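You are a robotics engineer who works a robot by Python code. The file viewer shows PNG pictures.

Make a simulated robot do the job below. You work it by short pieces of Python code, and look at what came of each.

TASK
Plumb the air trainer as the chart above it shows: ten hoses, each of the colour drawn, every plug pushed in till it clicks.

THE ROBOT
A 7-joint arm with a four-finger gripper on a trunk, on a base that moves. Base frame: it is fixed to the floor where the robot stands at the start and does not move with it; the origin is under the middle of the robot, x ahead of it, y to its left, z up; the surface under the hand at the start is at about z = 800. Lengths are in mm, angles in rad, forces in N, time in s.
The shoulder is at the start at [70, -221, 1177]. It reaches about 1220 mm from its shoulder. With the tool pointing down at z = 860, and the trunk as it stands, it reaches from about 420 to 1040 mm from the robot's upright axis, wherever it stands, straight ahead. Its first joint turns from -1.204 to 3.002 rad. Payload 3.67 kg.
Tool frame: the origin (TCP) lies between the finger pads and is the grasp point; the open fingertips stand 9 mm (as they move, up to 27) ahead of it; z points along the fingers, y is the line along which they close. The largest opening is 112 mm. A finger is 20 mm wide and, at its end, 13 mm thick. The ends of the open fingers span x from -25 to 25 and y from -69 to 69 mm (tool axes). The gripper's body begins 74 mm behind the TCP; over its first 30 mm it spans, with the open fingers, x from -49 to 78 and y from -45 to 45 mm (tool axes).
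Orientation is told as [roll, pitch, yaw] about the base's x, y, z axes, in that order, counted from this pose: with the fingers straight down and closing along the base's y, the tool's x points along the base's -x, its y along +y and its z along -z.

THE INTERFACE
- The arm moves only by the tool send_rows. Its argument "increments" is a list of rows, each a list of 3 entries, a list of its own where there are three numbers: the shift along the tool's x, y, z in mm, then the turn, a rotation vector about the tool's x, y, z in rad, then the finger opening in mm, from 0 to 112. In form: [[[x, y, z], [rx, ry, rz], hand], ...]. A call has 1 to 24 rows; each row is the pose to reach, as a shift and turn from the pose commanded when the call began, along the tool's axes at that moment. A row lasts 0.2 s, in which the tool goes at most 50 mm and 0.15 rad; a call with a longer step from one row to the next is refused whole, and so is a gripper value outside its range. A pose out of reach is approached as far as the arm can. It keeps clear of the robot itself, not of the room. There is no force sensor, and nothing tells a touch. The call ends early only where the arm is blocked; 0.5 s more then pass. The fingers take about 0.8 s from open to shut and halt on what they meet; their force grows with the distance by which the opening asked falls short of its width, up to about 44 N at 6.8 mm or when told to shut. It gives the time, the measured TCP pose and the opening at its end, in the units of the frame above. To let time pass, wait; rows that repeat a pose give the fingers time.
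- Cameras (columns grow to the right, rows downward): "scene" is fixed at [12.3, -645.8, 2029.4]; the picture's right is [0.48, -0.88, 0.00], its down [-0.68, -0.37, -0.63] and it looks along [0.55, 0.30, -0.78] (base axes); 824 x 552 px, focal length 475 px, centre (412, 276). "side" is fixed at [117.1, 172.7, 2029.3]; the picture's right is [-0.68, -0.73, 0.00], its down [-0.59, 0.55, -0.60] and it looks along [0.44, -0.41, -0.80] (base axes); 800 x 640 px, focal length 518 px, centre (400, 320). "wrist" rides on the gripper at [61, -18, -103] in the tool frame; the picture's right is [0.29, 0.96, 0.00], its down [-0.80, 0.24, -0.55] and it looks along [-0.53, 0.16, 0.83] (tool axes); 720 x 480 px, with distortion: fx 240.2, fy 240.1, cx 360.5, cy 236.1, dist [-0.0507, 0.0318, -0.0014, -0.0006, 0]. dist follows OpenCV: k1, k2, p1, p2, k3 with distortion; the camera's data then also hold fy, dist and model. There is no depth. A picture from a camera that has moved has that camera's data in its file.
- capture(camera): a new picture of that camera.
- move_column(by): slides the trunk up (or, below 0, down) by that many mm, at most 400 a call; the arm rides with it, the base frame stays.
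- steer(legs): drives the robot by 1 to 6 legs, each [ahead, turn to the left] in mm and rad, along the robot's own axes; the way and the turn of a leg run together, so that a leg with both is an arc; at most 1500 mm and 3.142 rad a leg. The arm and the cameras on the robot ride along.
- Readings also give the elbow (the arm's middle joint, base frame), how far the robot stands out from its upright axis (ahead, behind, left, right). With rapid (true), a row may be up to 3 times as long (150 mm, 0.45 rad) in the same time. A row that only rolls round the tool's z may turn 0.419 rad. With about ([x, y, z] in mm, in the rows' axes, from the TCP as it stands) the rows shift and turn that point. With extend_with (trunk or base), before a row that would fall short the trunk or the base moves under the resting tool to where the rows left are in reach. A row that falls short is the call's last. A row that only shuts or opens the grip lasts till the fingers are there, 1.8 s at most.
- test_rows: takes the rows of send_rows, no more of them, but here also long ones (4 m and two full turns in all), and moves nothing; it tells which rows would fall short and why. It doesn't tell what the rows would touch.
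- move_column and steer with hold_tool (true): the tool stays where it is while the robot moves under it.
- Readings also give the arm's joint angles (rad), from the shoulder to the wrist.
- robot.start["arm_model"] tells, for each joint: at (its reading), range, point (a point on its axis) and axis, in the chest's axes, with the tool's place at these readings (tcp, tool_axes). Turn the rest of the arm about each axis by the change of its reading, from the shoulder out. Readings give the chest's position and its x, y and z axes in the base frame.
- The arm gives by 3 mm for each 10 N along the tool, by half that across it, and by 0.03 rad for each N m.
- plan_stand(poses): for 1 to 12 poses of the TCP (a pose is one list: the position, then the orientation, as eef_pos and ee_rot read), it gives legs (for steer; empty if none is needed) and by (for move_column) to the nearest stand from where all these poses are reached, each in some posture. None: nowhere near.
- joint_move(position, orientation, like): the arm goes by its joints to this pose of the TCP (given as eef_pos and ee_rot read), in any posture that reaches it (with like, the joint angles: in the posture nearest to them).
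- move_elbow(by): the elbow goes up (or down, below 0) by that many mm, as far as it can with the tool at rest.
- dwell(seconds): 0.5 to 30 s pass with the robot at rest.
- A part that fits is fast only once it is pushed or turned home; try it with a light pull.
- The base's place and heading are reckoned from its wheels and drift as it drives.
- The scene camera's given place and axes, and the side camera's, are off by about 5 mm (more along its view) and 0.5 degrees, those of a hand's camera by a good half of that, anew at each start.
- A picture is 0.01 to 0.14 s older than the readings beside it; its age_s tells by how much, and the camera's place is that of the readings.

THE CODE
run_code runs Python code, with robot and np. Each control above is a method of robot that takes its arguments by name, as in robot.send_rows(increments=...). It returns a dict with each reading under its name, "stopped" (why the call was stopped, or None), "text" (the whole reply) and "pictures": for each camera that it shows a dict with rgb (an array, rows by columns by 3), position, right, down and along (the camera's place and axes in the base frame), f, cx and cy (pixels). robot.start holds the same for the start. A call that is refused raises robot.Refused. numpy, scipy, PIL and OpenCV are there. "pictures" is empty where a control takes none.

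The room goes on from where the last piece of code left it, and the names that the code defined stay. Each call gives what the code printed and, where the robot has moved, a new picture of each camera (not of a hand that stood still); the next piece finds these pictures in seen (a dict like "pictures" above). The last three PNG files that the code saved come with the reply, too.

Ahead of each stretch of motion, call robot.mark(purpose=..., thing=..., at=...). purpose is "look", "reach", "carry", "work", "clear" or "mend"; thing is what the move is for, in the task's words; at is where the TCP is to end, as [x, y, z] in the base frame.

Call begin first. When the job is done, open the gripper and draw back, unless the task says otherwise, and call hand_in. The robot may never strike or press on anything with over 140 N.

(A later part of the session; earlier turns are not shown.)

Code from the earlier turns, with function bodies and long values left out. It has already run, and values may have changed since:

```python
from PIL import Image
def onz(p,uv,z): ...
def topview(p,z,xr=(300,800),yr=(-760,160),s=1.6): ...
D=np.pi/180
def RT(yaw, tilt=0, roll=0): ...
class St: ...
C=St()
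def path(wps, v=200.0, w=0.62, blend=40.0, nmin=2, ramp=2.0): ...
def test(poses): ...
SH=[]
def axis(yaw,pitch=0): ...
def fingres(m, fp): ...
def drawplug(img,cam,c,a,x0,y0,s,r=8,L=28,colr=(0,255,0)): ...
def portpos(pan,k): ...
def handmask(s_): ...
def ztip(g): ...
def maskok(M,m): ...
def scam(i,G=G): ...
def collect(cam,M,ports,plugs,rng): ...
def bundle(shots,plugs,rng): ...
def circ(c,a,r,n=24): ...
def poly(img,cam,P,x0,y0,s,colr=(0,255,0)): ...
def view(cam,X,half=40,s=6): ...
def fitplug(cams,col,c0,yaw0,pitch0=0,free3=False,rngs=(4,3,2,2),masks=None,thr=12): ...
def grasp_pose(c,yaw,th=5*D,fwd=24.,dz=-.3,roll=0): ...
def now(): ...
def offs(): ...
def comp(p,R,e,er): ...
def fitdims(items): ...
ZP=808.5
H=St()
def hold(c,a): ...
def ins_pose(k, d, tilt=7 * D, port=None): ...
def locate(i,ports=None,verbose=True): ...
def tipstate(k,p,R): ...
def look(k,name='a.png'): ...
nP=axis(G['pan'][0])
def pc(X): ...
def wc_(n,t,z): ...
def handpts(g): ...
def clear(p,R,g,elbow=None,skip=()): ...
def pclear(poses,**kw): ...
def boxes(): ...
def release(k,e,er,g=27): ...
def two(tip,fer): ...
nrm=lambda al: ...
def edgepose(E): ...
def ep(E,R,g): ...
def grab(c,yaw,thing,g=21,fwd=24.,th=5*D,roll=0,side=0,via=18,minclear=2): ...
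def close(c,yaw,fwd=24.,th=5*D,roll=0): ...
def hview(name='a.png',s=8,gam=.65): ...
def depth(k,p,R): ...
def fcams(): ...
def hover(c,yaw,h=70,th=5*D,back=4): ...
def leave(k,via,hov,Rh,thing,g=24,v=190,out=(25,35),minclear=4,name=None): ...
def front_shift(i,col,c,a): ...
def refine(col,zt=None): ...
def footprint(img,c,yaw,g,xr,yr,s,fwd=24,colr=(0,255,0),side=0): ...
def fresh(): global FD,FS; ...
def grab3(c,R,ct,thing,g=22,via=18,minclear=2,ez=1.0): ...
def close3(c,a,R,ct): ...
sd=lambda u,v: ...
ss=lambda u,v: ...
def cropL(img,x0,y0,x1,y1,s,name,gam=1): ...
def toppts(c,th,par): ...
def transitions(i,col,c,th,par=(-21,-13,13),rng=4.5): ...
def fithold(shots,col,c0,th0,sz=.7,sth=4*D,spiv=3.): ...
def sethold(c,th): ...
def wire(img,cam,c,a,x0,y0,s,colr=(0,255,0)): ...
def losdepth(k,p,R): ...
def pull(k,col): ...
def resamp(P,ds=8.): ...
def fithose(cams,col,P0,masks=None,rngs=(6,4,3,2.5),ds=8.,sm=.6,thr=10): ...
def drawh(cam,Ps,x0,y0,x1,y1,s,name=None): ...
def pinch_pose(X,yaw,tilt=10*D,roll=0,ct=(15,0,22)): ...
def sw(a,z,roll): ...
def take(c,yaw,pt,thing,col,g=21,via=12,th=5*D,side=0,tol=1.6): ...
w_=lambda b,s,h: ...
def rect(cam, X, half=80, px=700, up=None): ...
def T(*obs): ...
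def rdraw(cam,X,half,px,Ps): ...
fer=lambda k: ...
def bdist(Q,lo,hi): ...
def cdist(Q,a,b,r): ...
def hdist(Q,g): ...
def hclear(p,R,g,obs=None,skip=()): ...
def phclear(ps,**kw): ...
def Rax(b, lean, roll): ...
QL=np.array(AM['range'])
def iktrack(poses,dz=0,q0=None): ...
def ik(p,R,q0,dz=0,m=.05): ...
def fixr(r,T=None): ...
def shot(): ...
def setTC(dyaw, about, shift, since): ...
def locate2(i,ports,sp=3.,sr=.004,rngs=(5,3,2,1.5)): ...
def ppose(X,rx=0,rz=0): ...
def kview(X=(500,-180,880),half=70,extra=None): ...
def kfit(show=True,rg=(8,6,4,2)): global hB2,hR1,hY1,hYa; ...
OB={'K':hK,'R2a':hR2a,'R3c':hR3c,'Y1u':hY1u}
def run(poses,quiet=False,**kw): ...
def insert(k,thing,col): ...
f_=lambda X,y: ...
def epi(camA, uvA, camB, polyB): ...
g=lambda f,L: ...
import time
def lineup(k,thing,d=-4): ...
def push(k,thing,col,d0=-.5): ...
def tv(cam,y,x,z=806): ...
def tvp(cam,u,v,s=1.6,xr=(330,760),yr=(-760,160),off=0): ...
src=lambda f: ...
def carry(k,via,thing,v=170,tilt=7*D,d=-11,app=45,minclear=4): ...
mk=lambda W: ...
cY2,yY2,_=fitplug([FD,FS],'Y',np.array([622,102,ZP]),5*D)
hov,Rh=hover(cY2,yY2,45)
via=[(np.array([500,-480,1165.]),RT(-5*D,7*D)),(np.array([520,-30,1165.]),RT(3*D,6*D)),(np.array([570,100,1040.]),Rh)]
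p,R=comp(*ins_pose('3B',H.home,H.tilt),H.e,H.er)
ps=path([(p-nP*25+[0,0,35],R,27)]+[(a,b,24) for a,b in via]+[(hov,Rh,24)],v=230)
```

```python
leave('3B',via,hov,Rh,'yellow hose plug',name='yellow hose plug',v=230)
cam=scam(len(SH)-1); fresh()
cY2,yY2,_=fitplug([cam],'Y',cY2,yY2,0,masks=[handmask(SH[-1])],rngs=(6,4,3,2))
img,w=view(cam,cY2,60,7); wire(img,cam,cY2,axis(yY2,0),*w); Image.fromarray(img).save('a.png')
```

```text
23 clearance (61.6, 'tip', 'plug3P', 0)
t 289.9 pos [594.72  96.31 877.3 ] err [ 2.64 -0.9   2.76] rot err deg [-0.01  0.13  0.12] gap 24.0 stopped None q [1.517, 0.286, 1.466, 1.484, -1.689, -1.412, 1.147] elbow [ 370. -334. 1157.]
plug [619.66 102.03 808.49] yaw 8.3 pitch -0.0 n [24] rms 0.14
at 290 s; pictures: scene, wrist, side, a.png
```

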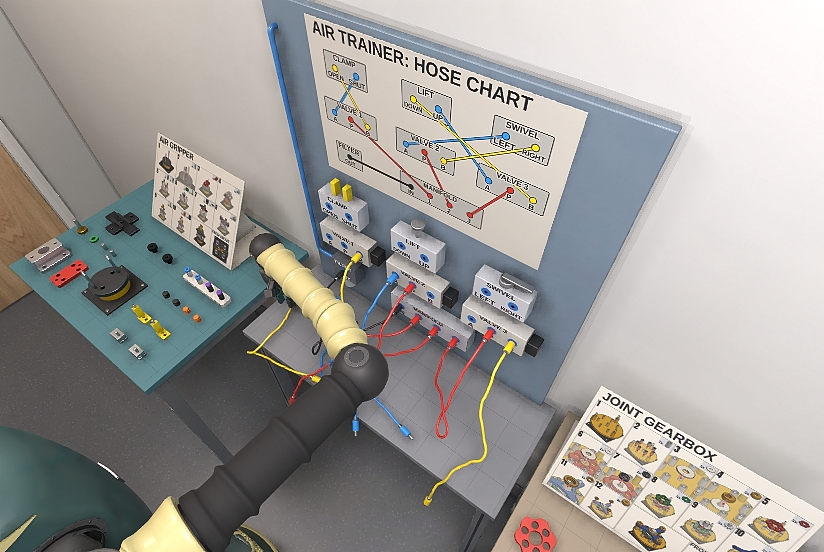

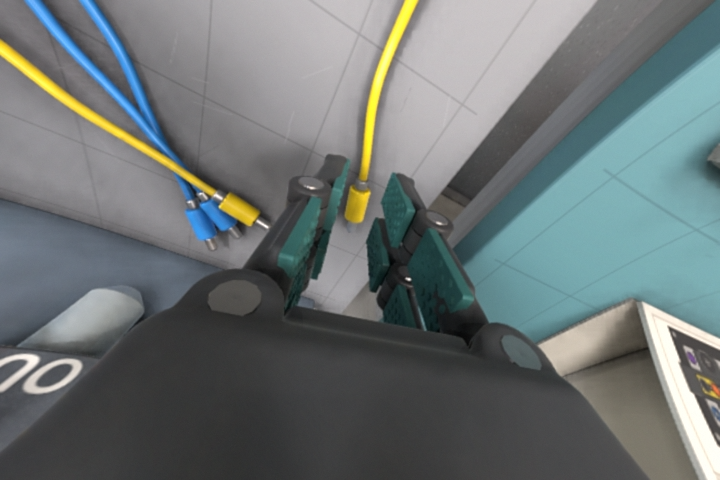

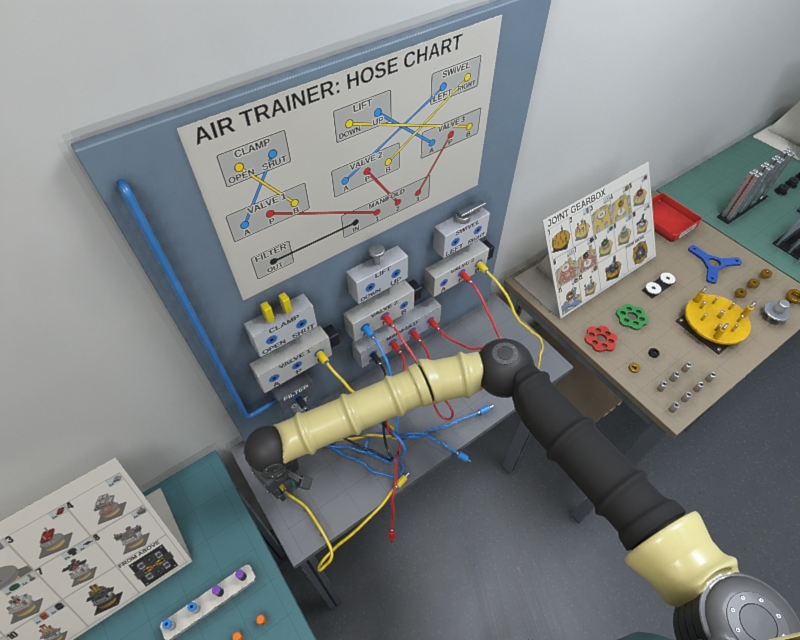

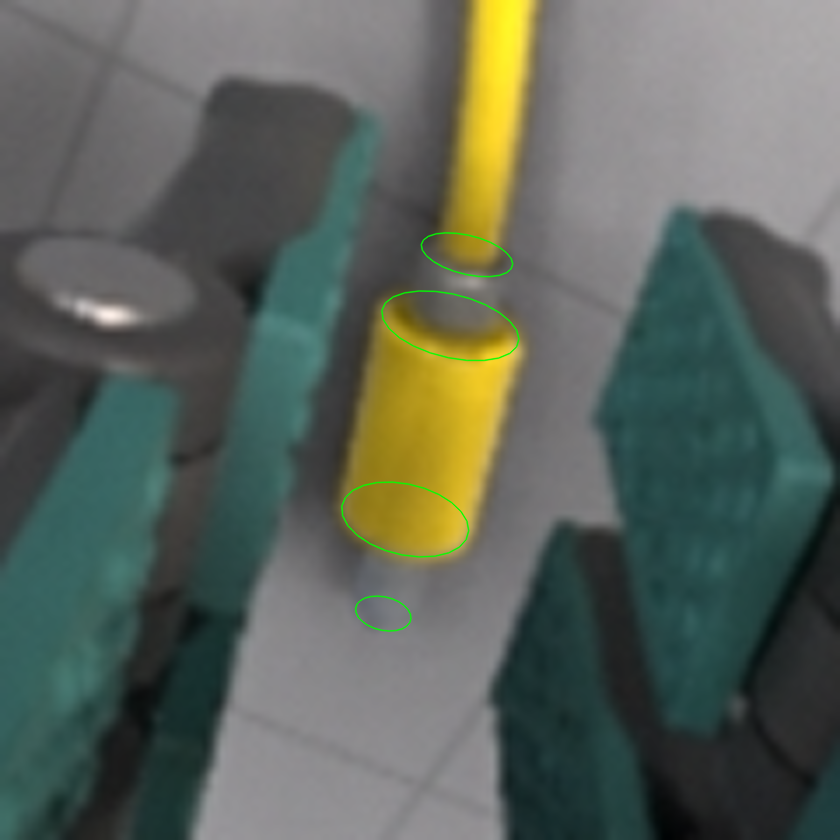

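```python
take(cY2,yY2,0,'yellow hose plug','Y')
p0,R0_=C.p,C.R
ps=path([(p0+[-25,3,40],R0_,6),(np.array([440,125,950.]),RT(5*D,6*D),6),(np.array([350,120,1060.]),RT(0,7*D),6)],v=140); print(pclear(ps),phclear(ps,obs=OB))
robot.mark(purpose='carry',thing='yellow hose plug',at=ins_pose('2B',-11)[0].tolist())
run(ps); time.sleep(.5); shot(); fresh()
Image.fromarray(np.hstack([rect(cm,np.array([400,0,820.]),280,760)[0] for cm in (FD,FS)])).save('b.png')
```

```text
clearance (100.4, 'body', 'plugOUT', 0)
off target [-1.05 -0.05 -0.21]
t 292.0 pos [592.81  98.6  828.5 ] err [-0.95  0.07  0.05] rot err deg [-0.06  0.41  0.2 ] gap 16.1 stopped None q [1.47, 0.274, 1.435, 1.459, -1.728, -1.361, 1.07] elbow [ 372. -329. 1134.]
off target [-0.26  0.98 -1.25]
held [-24.3    0.    21.92] 4.8122675353430555
in hand [-24.32  22.1 ] angle 6.2 [ 0.39 -0.65  0.14  0.05  0.54 -0.01]
(105.7, 'body', 'plugOUT', 0) (91.8, 'body', 'K', 0)
t 295.4 pos [ 350.83  118.63 1059.5 ] err [ 0.83 -1.37 -0.5 ] rot err deg [0.11 0.07 0.36] gap 16.1 stopped None q [1.724, 0.34, 1.611, 2.053, -1.518, -1.6, 1.707] elbow [ 356. -360. 1267.]
at 295 s; pictures: scene, wrist, side, a.png, b.png
```

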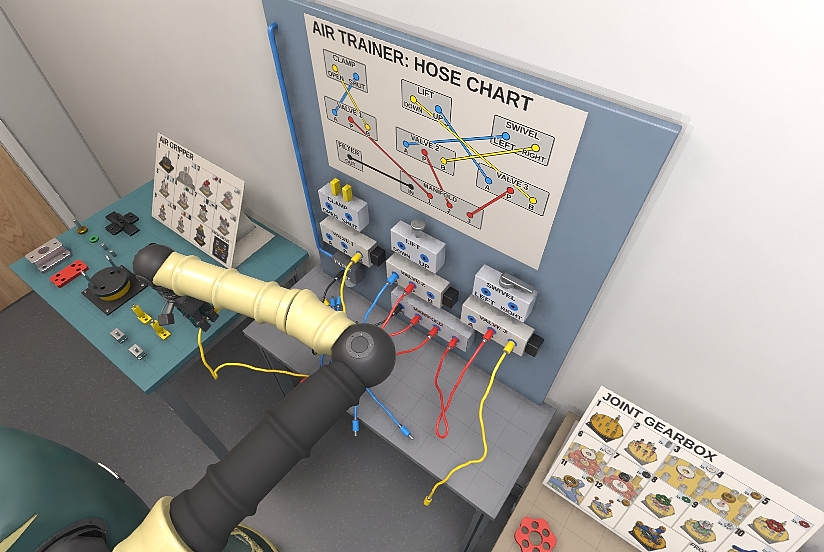

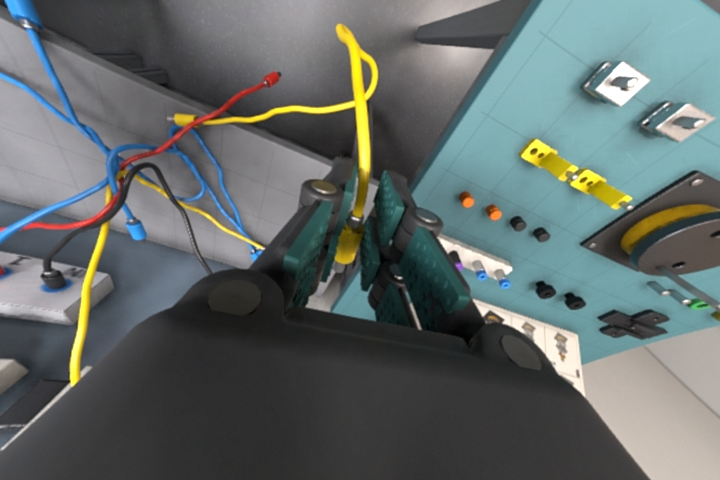

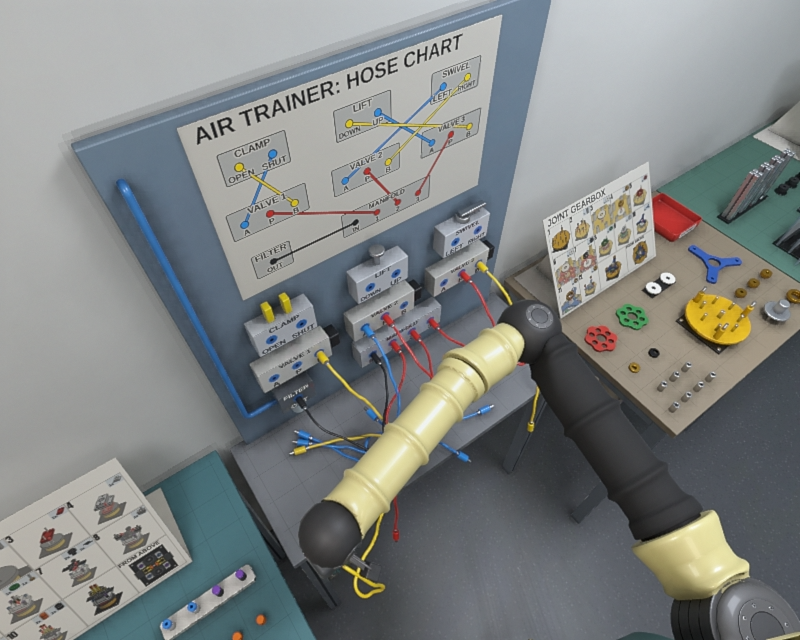

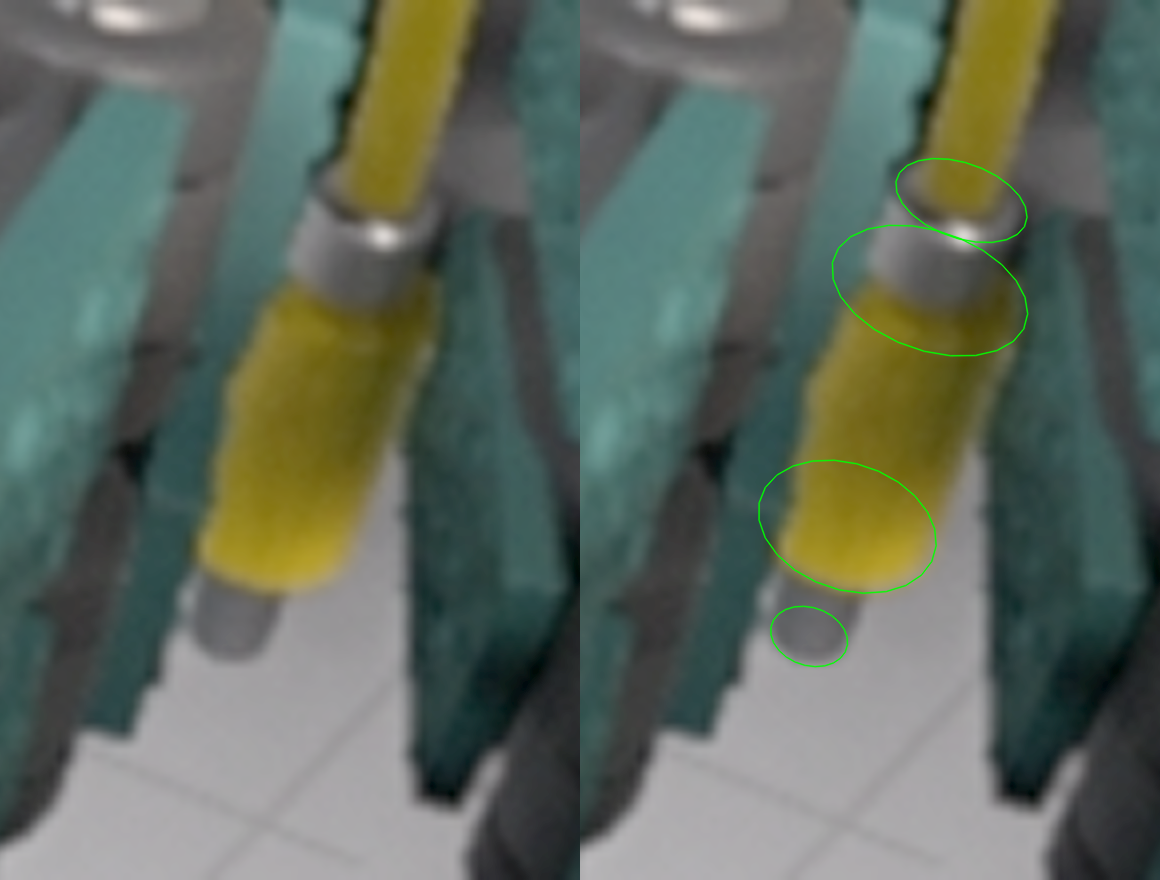

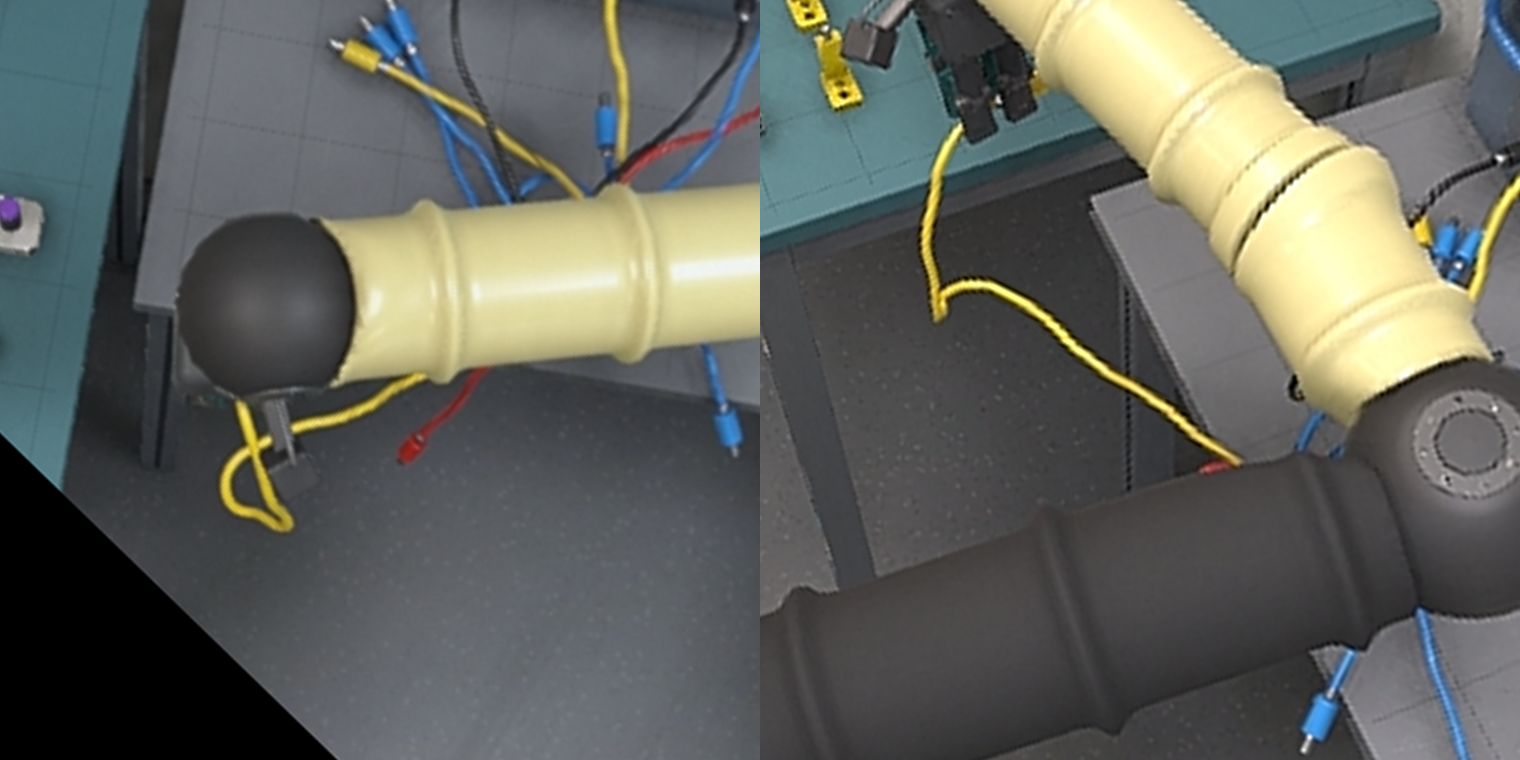

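```python
cam=scam(len(SH)-1)
Image.fromarray(np.hstack([rect(cam,np.array([440,-90,805.]),90,760)[0],rect(cam,np.array([530,-150,870.]),110,760)[0]])).save('a.png')
```

```text
at 295 s; pictures: a.png
```

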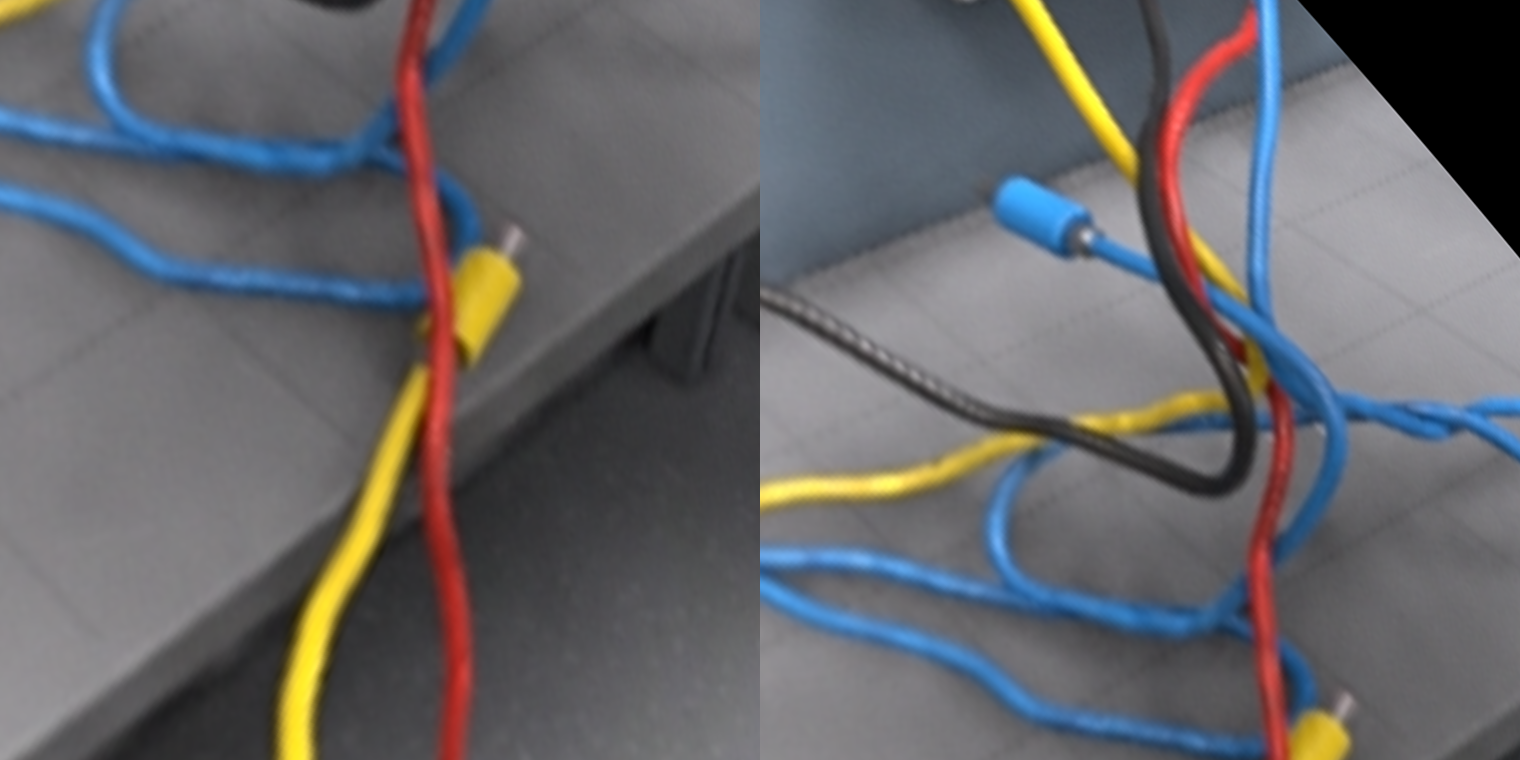

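```python
ps=path([(np.array([265,115,1115.]),RT(-5*D,7*D),6)],v=110); test(ps)
run(ps); time.sleep(1.); shot(); fresh()
Image.fromarray(np.hstack([rect(cm,np.array([350,0,820.]),280,760)[0] for cm in (scam(len(SH)-1),FS)])).save('b.png')
```

```text
every row is in reach
t 297.4 pos [ 266.54  114.39 1114.5 ] err [ 1.54 -0.61 -0.5 ] rot err deg [-0.01 -0.16  0.36] gap 16.1 stopped None q [1.81, 0.316, 1.689, 2.182, -1.389, -1.642, 1.958] elbow [ 353. -350. 1316.]
at 299 s; pictures: scene, wrist, side, b.png
```

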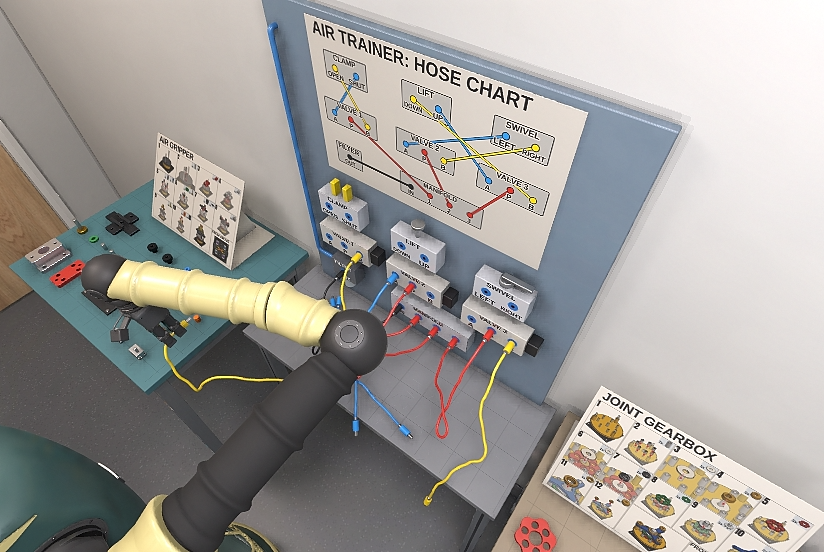

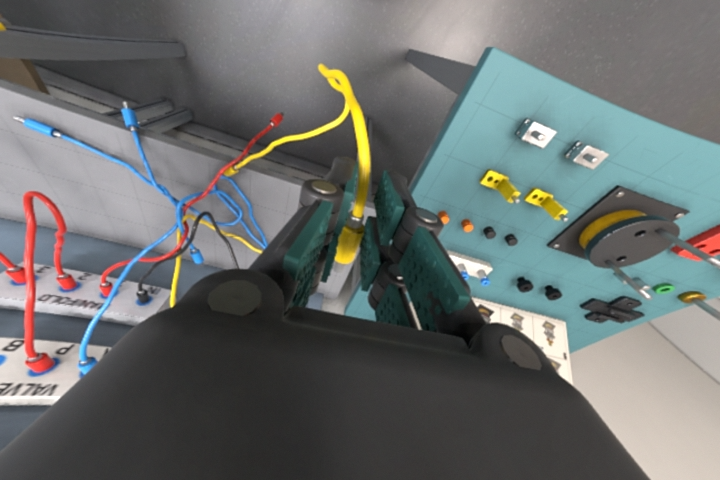

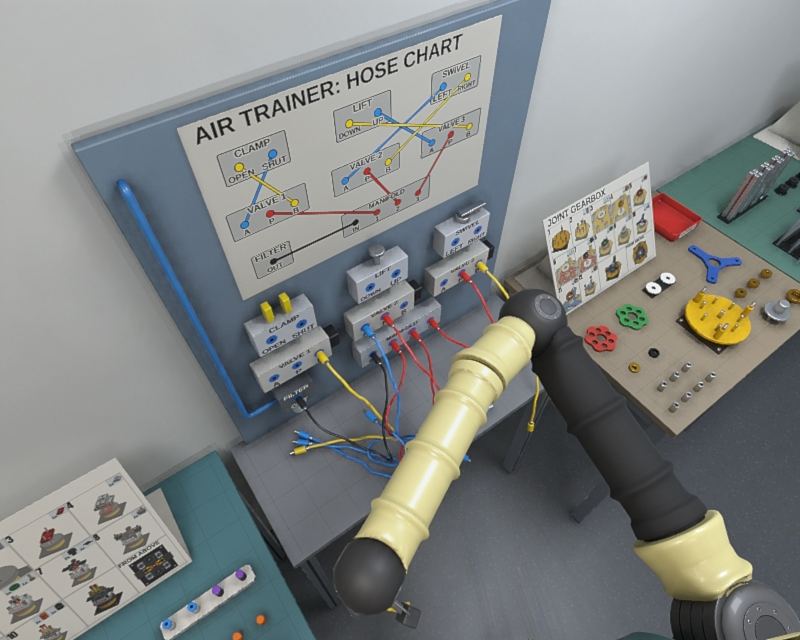

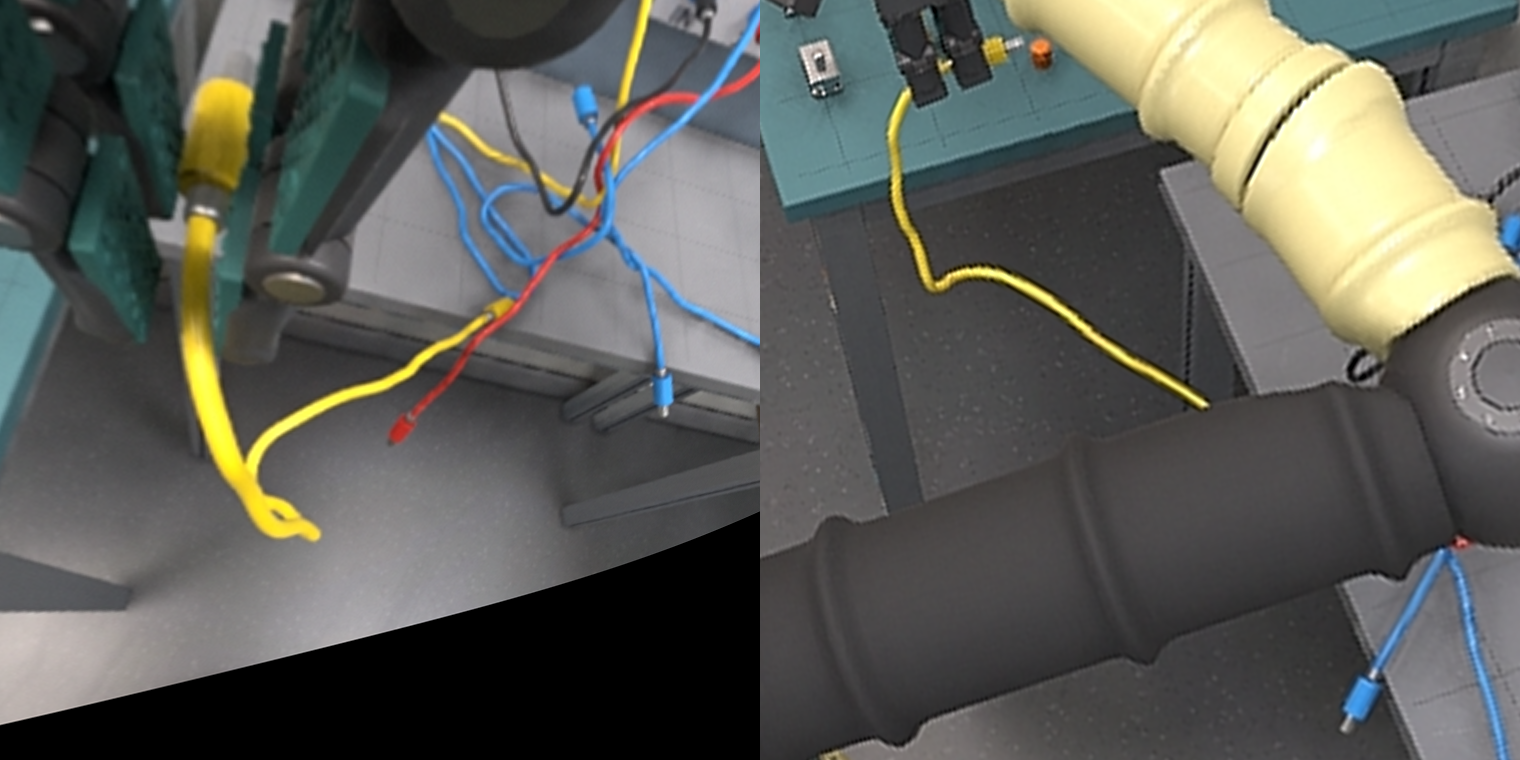

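```python
sethold(*fithold([len(SH)-1],'Y',H.c.copy(),H.th,sz=.7,sth=2.5*D)); tl=max(H.th+.5*D,7.3*D)
ps=path([(np.array([255,85,1215.]),RT(-7*D,9*D),6),(np.array([300,-150,1215.]),RT(-7*D,9*D),6),(np.array([345,-330,1180.]),RT(-7.5*D,8*D),6)],v=150); test(ps); print(QL)
run(ps); time.sleep(1.); shot(); fresh()
Image.fromarray(np.hstack([rect(cm,np.array([350,-250,900.]),300,760)[0] for cm in (FD,FS)])).save('b.png')
```

```text
in hand [-24.38  22.33] angle 7.5 [-0.45  0.33  0.09  0.12  0.54 -0.02]
every row is in reach
[[-1.15  2.97]
 [-0.4   2.57]
 [-2.57  2.57]
 [ 0.03  2.51]
 [-2.86  2.86]
 [-2.01  2.01]
 [-3.    3.  ]]
t 306.9 pos [ 346.52 -330.29 1177.2 ] err [ 1.52 -0.29 -2.8 ] rot err deg [ 0.03 -0.2   0.4 ] gap 16.1 stopped None q [1.911, 1.241, 1.672, 2.222, -1.351, -1.775, 1.127] elbow [  51. -703. 1259.]
at 308 s; pictures: scene, wrist, side, b.png
```

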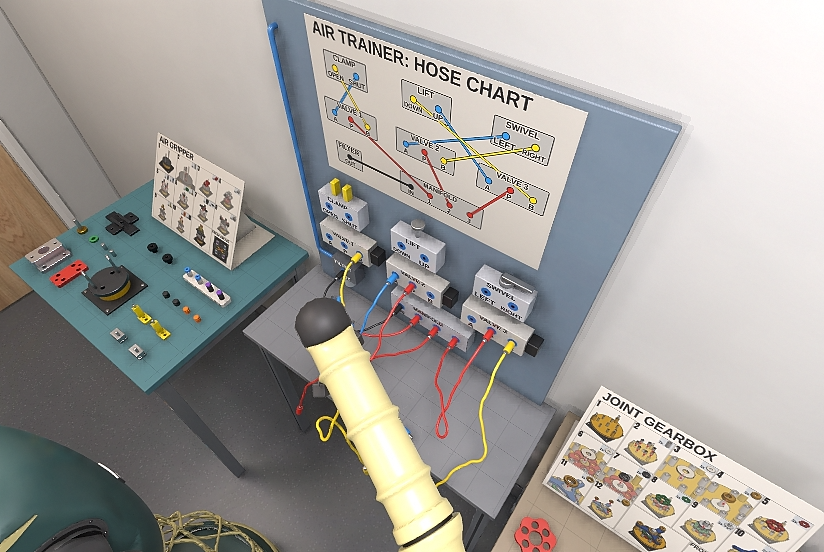

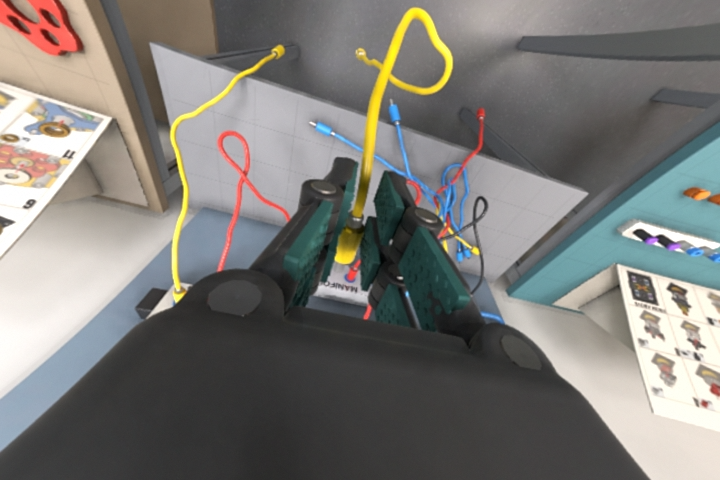

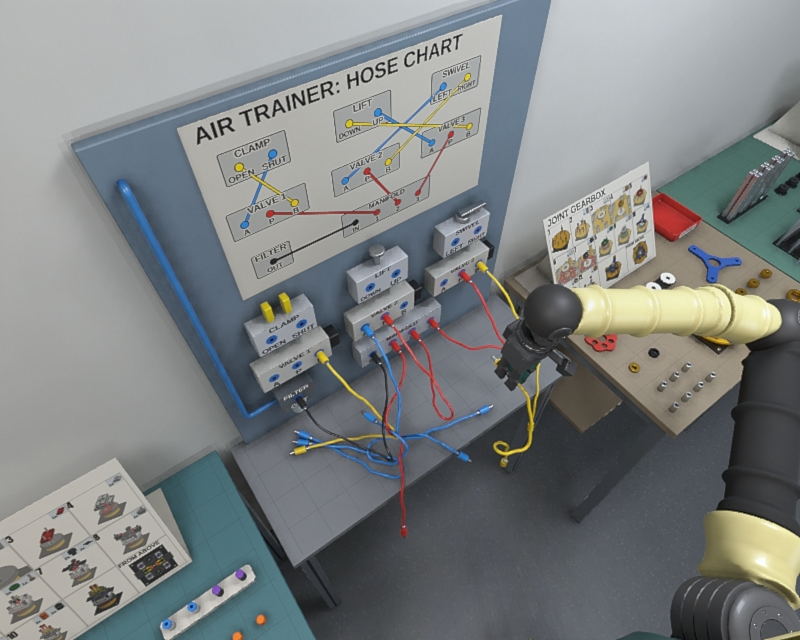

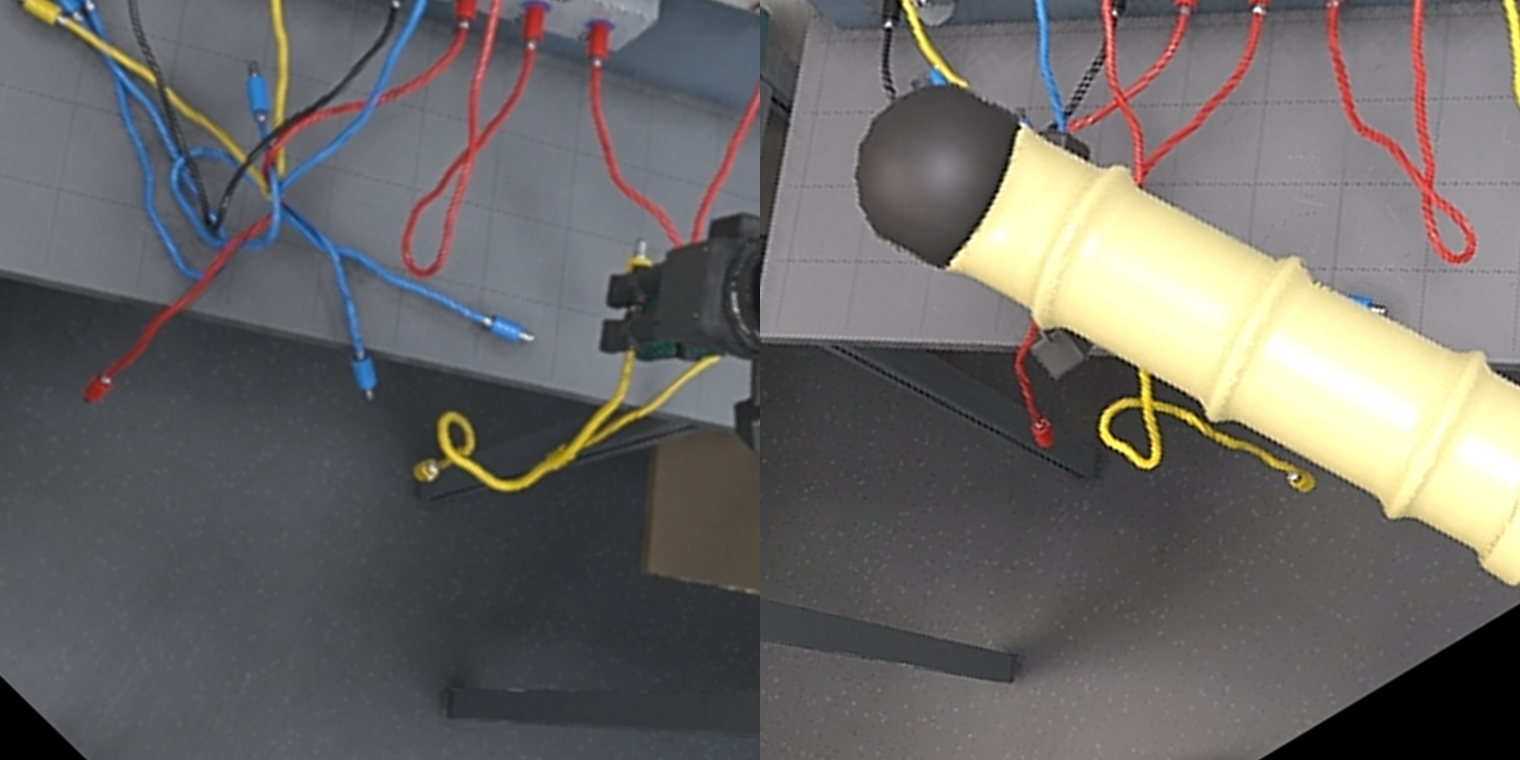

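```python
sethold(*fithold([len(SH)-1],'Y',H.c.copy(),H.th,sz=.7,sth=2.5*D)); tl=max(H.th+.5*D,7.3*D)
via=[(np.array([440,-375,1118.]),RT(-3*D,8*D))]
carry('2B',via,'yellow hose plug',tilt=tl,v=140); fresh()
Image.fromarray(np.hstack([rect(cm,np.array([440,-320,880.]),250,760)[0] for cm in (FD,FS)])).save('b.png')
```

```text
in hand [-24.43  22.36] angle 7.9 [ 0.2  -0.29  0.04  0.    0.14 -0.02]
12 clearance (31.1, 'tip', 'plug2P', 11)
t 311.0 pos [ 600.25 -335.98 1087.5 ] err [-0.43  0.12 -4.28] rot err deg [-0.21  0.14  0.25] gap 16.1 stopped None q [1.747, 0.944, 1.562, 1.672, -1.567, -1.6, 0.85] elbow [ 194. -623. 1246.]
locate [-0.23 -0.33  0.21] [-0.03  0.22 -0.23] bias -0.03 [('1A', 28), ('1P', 27), ('1B', 20), ('OUT', 19), ('2B', 15), ('M3', 18), ('3A', 28), ('3P', 15)] rms 0.27
tip vs 2B depth -10.7 left -0.7 up -3.6 | axis left 0.1 up 0.3 deg
at 312 s; pictures: scene, wrist, side, a.png, b.png
```

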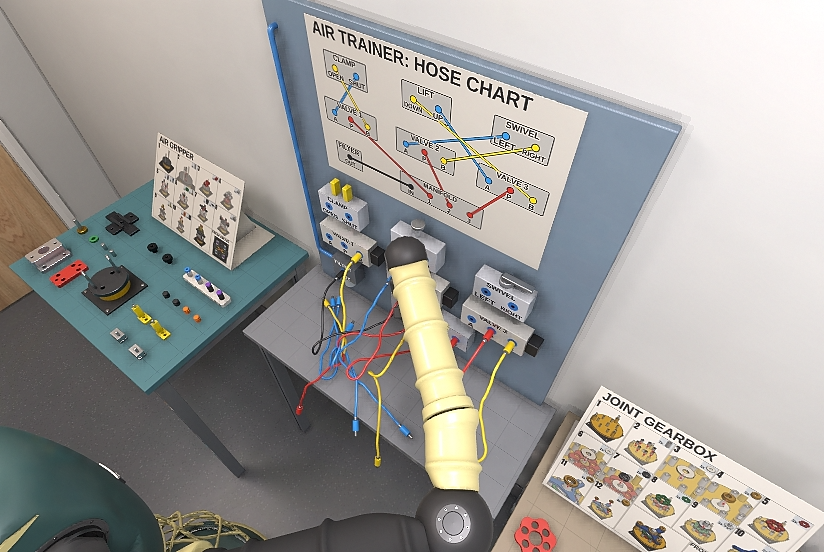

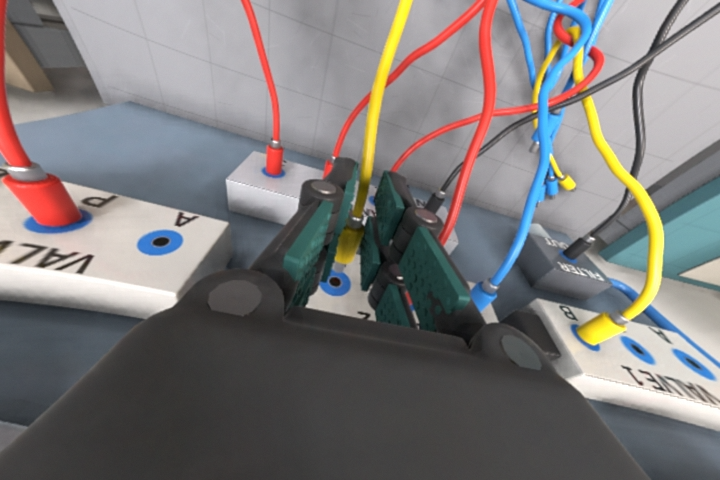

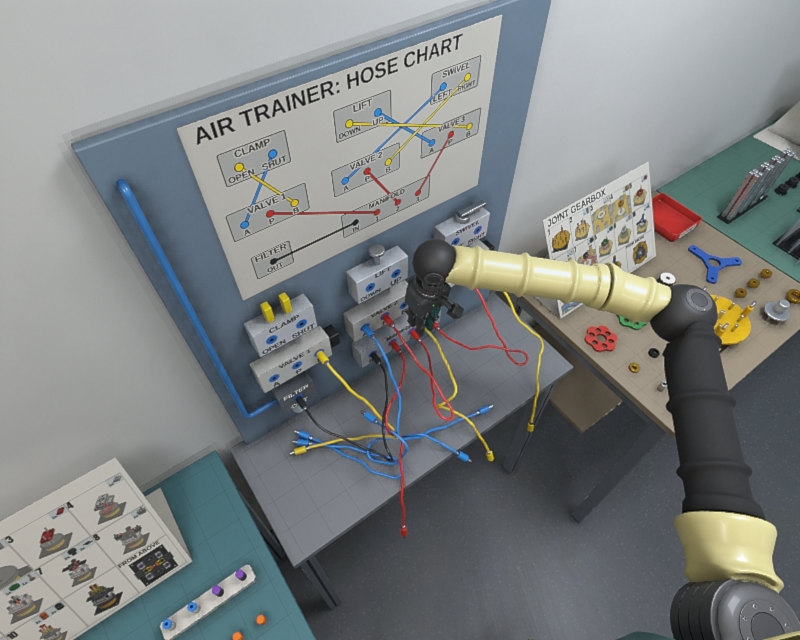

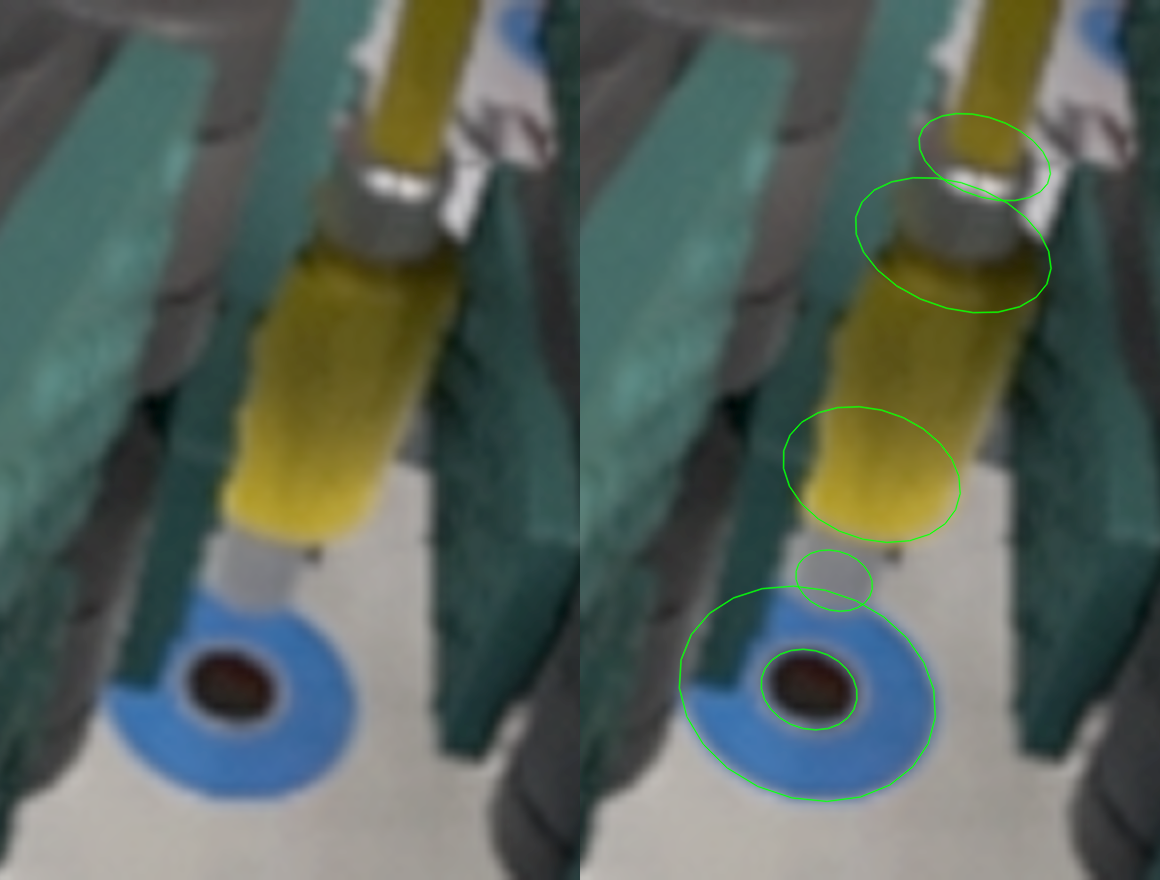

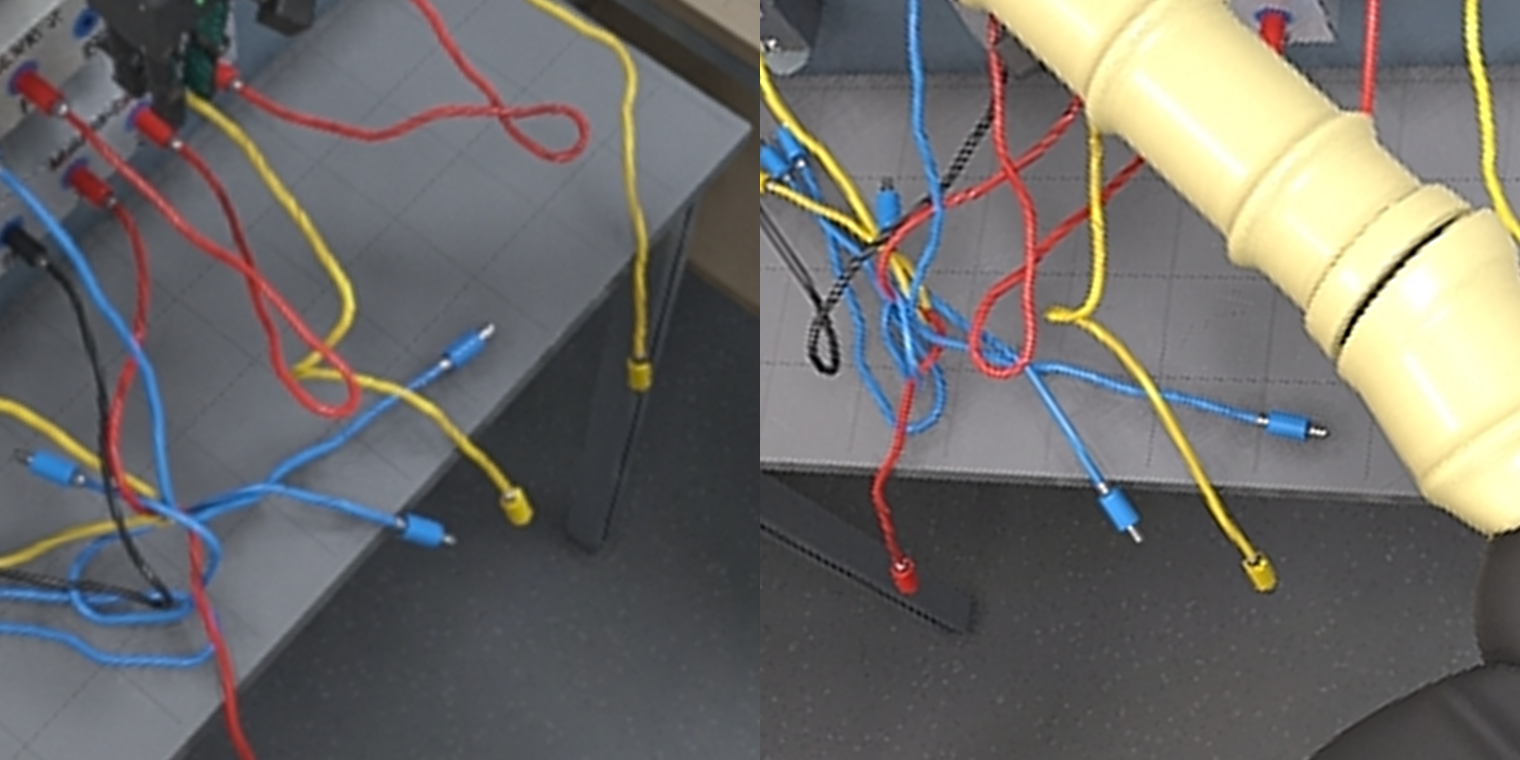

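```python
H.e=H.e+[0,0,.8]
off,dep=lineup('2B','yellow hose plug',d=-3.5)
if off<1.5: print(push('2B','yellow hose plug','Y'))
fresh(); Image.fromarray(np.vstack([topview(FS,806,(280,760),(-760,160),1.6),topview(FD,806,(280,760),(-760,160),1.6)])).save('b.png')
```

```text
locate [-0.49  0.18 -0.12] [ 0.01  0.16 -0.26] bias -0.01 [('1A', 27), ('1P', 28), ('1B', 20), ('OUT', 19), ('2B', 13), ('M3', 19), ('3A', 28), ('3P', 18)] rms 0.30
tip vs 2B depth -3.5 left 1.1 up -0.2 | axis left 0.1 up 0.8 deg
tip vs 2B depth 12.4 left 0.4 up 0.7 | axis left -0.3 up -1.1 deg
tip vs 2B depth 12.3 left 0.4 up 0.9 | axis left -0.3 up 0.1 deg
holds 12.44 12.32 los 13.19 13.3 gap 16.1
True
at 315 s; pictures: scene, wrist, side, a.png, b.png
```

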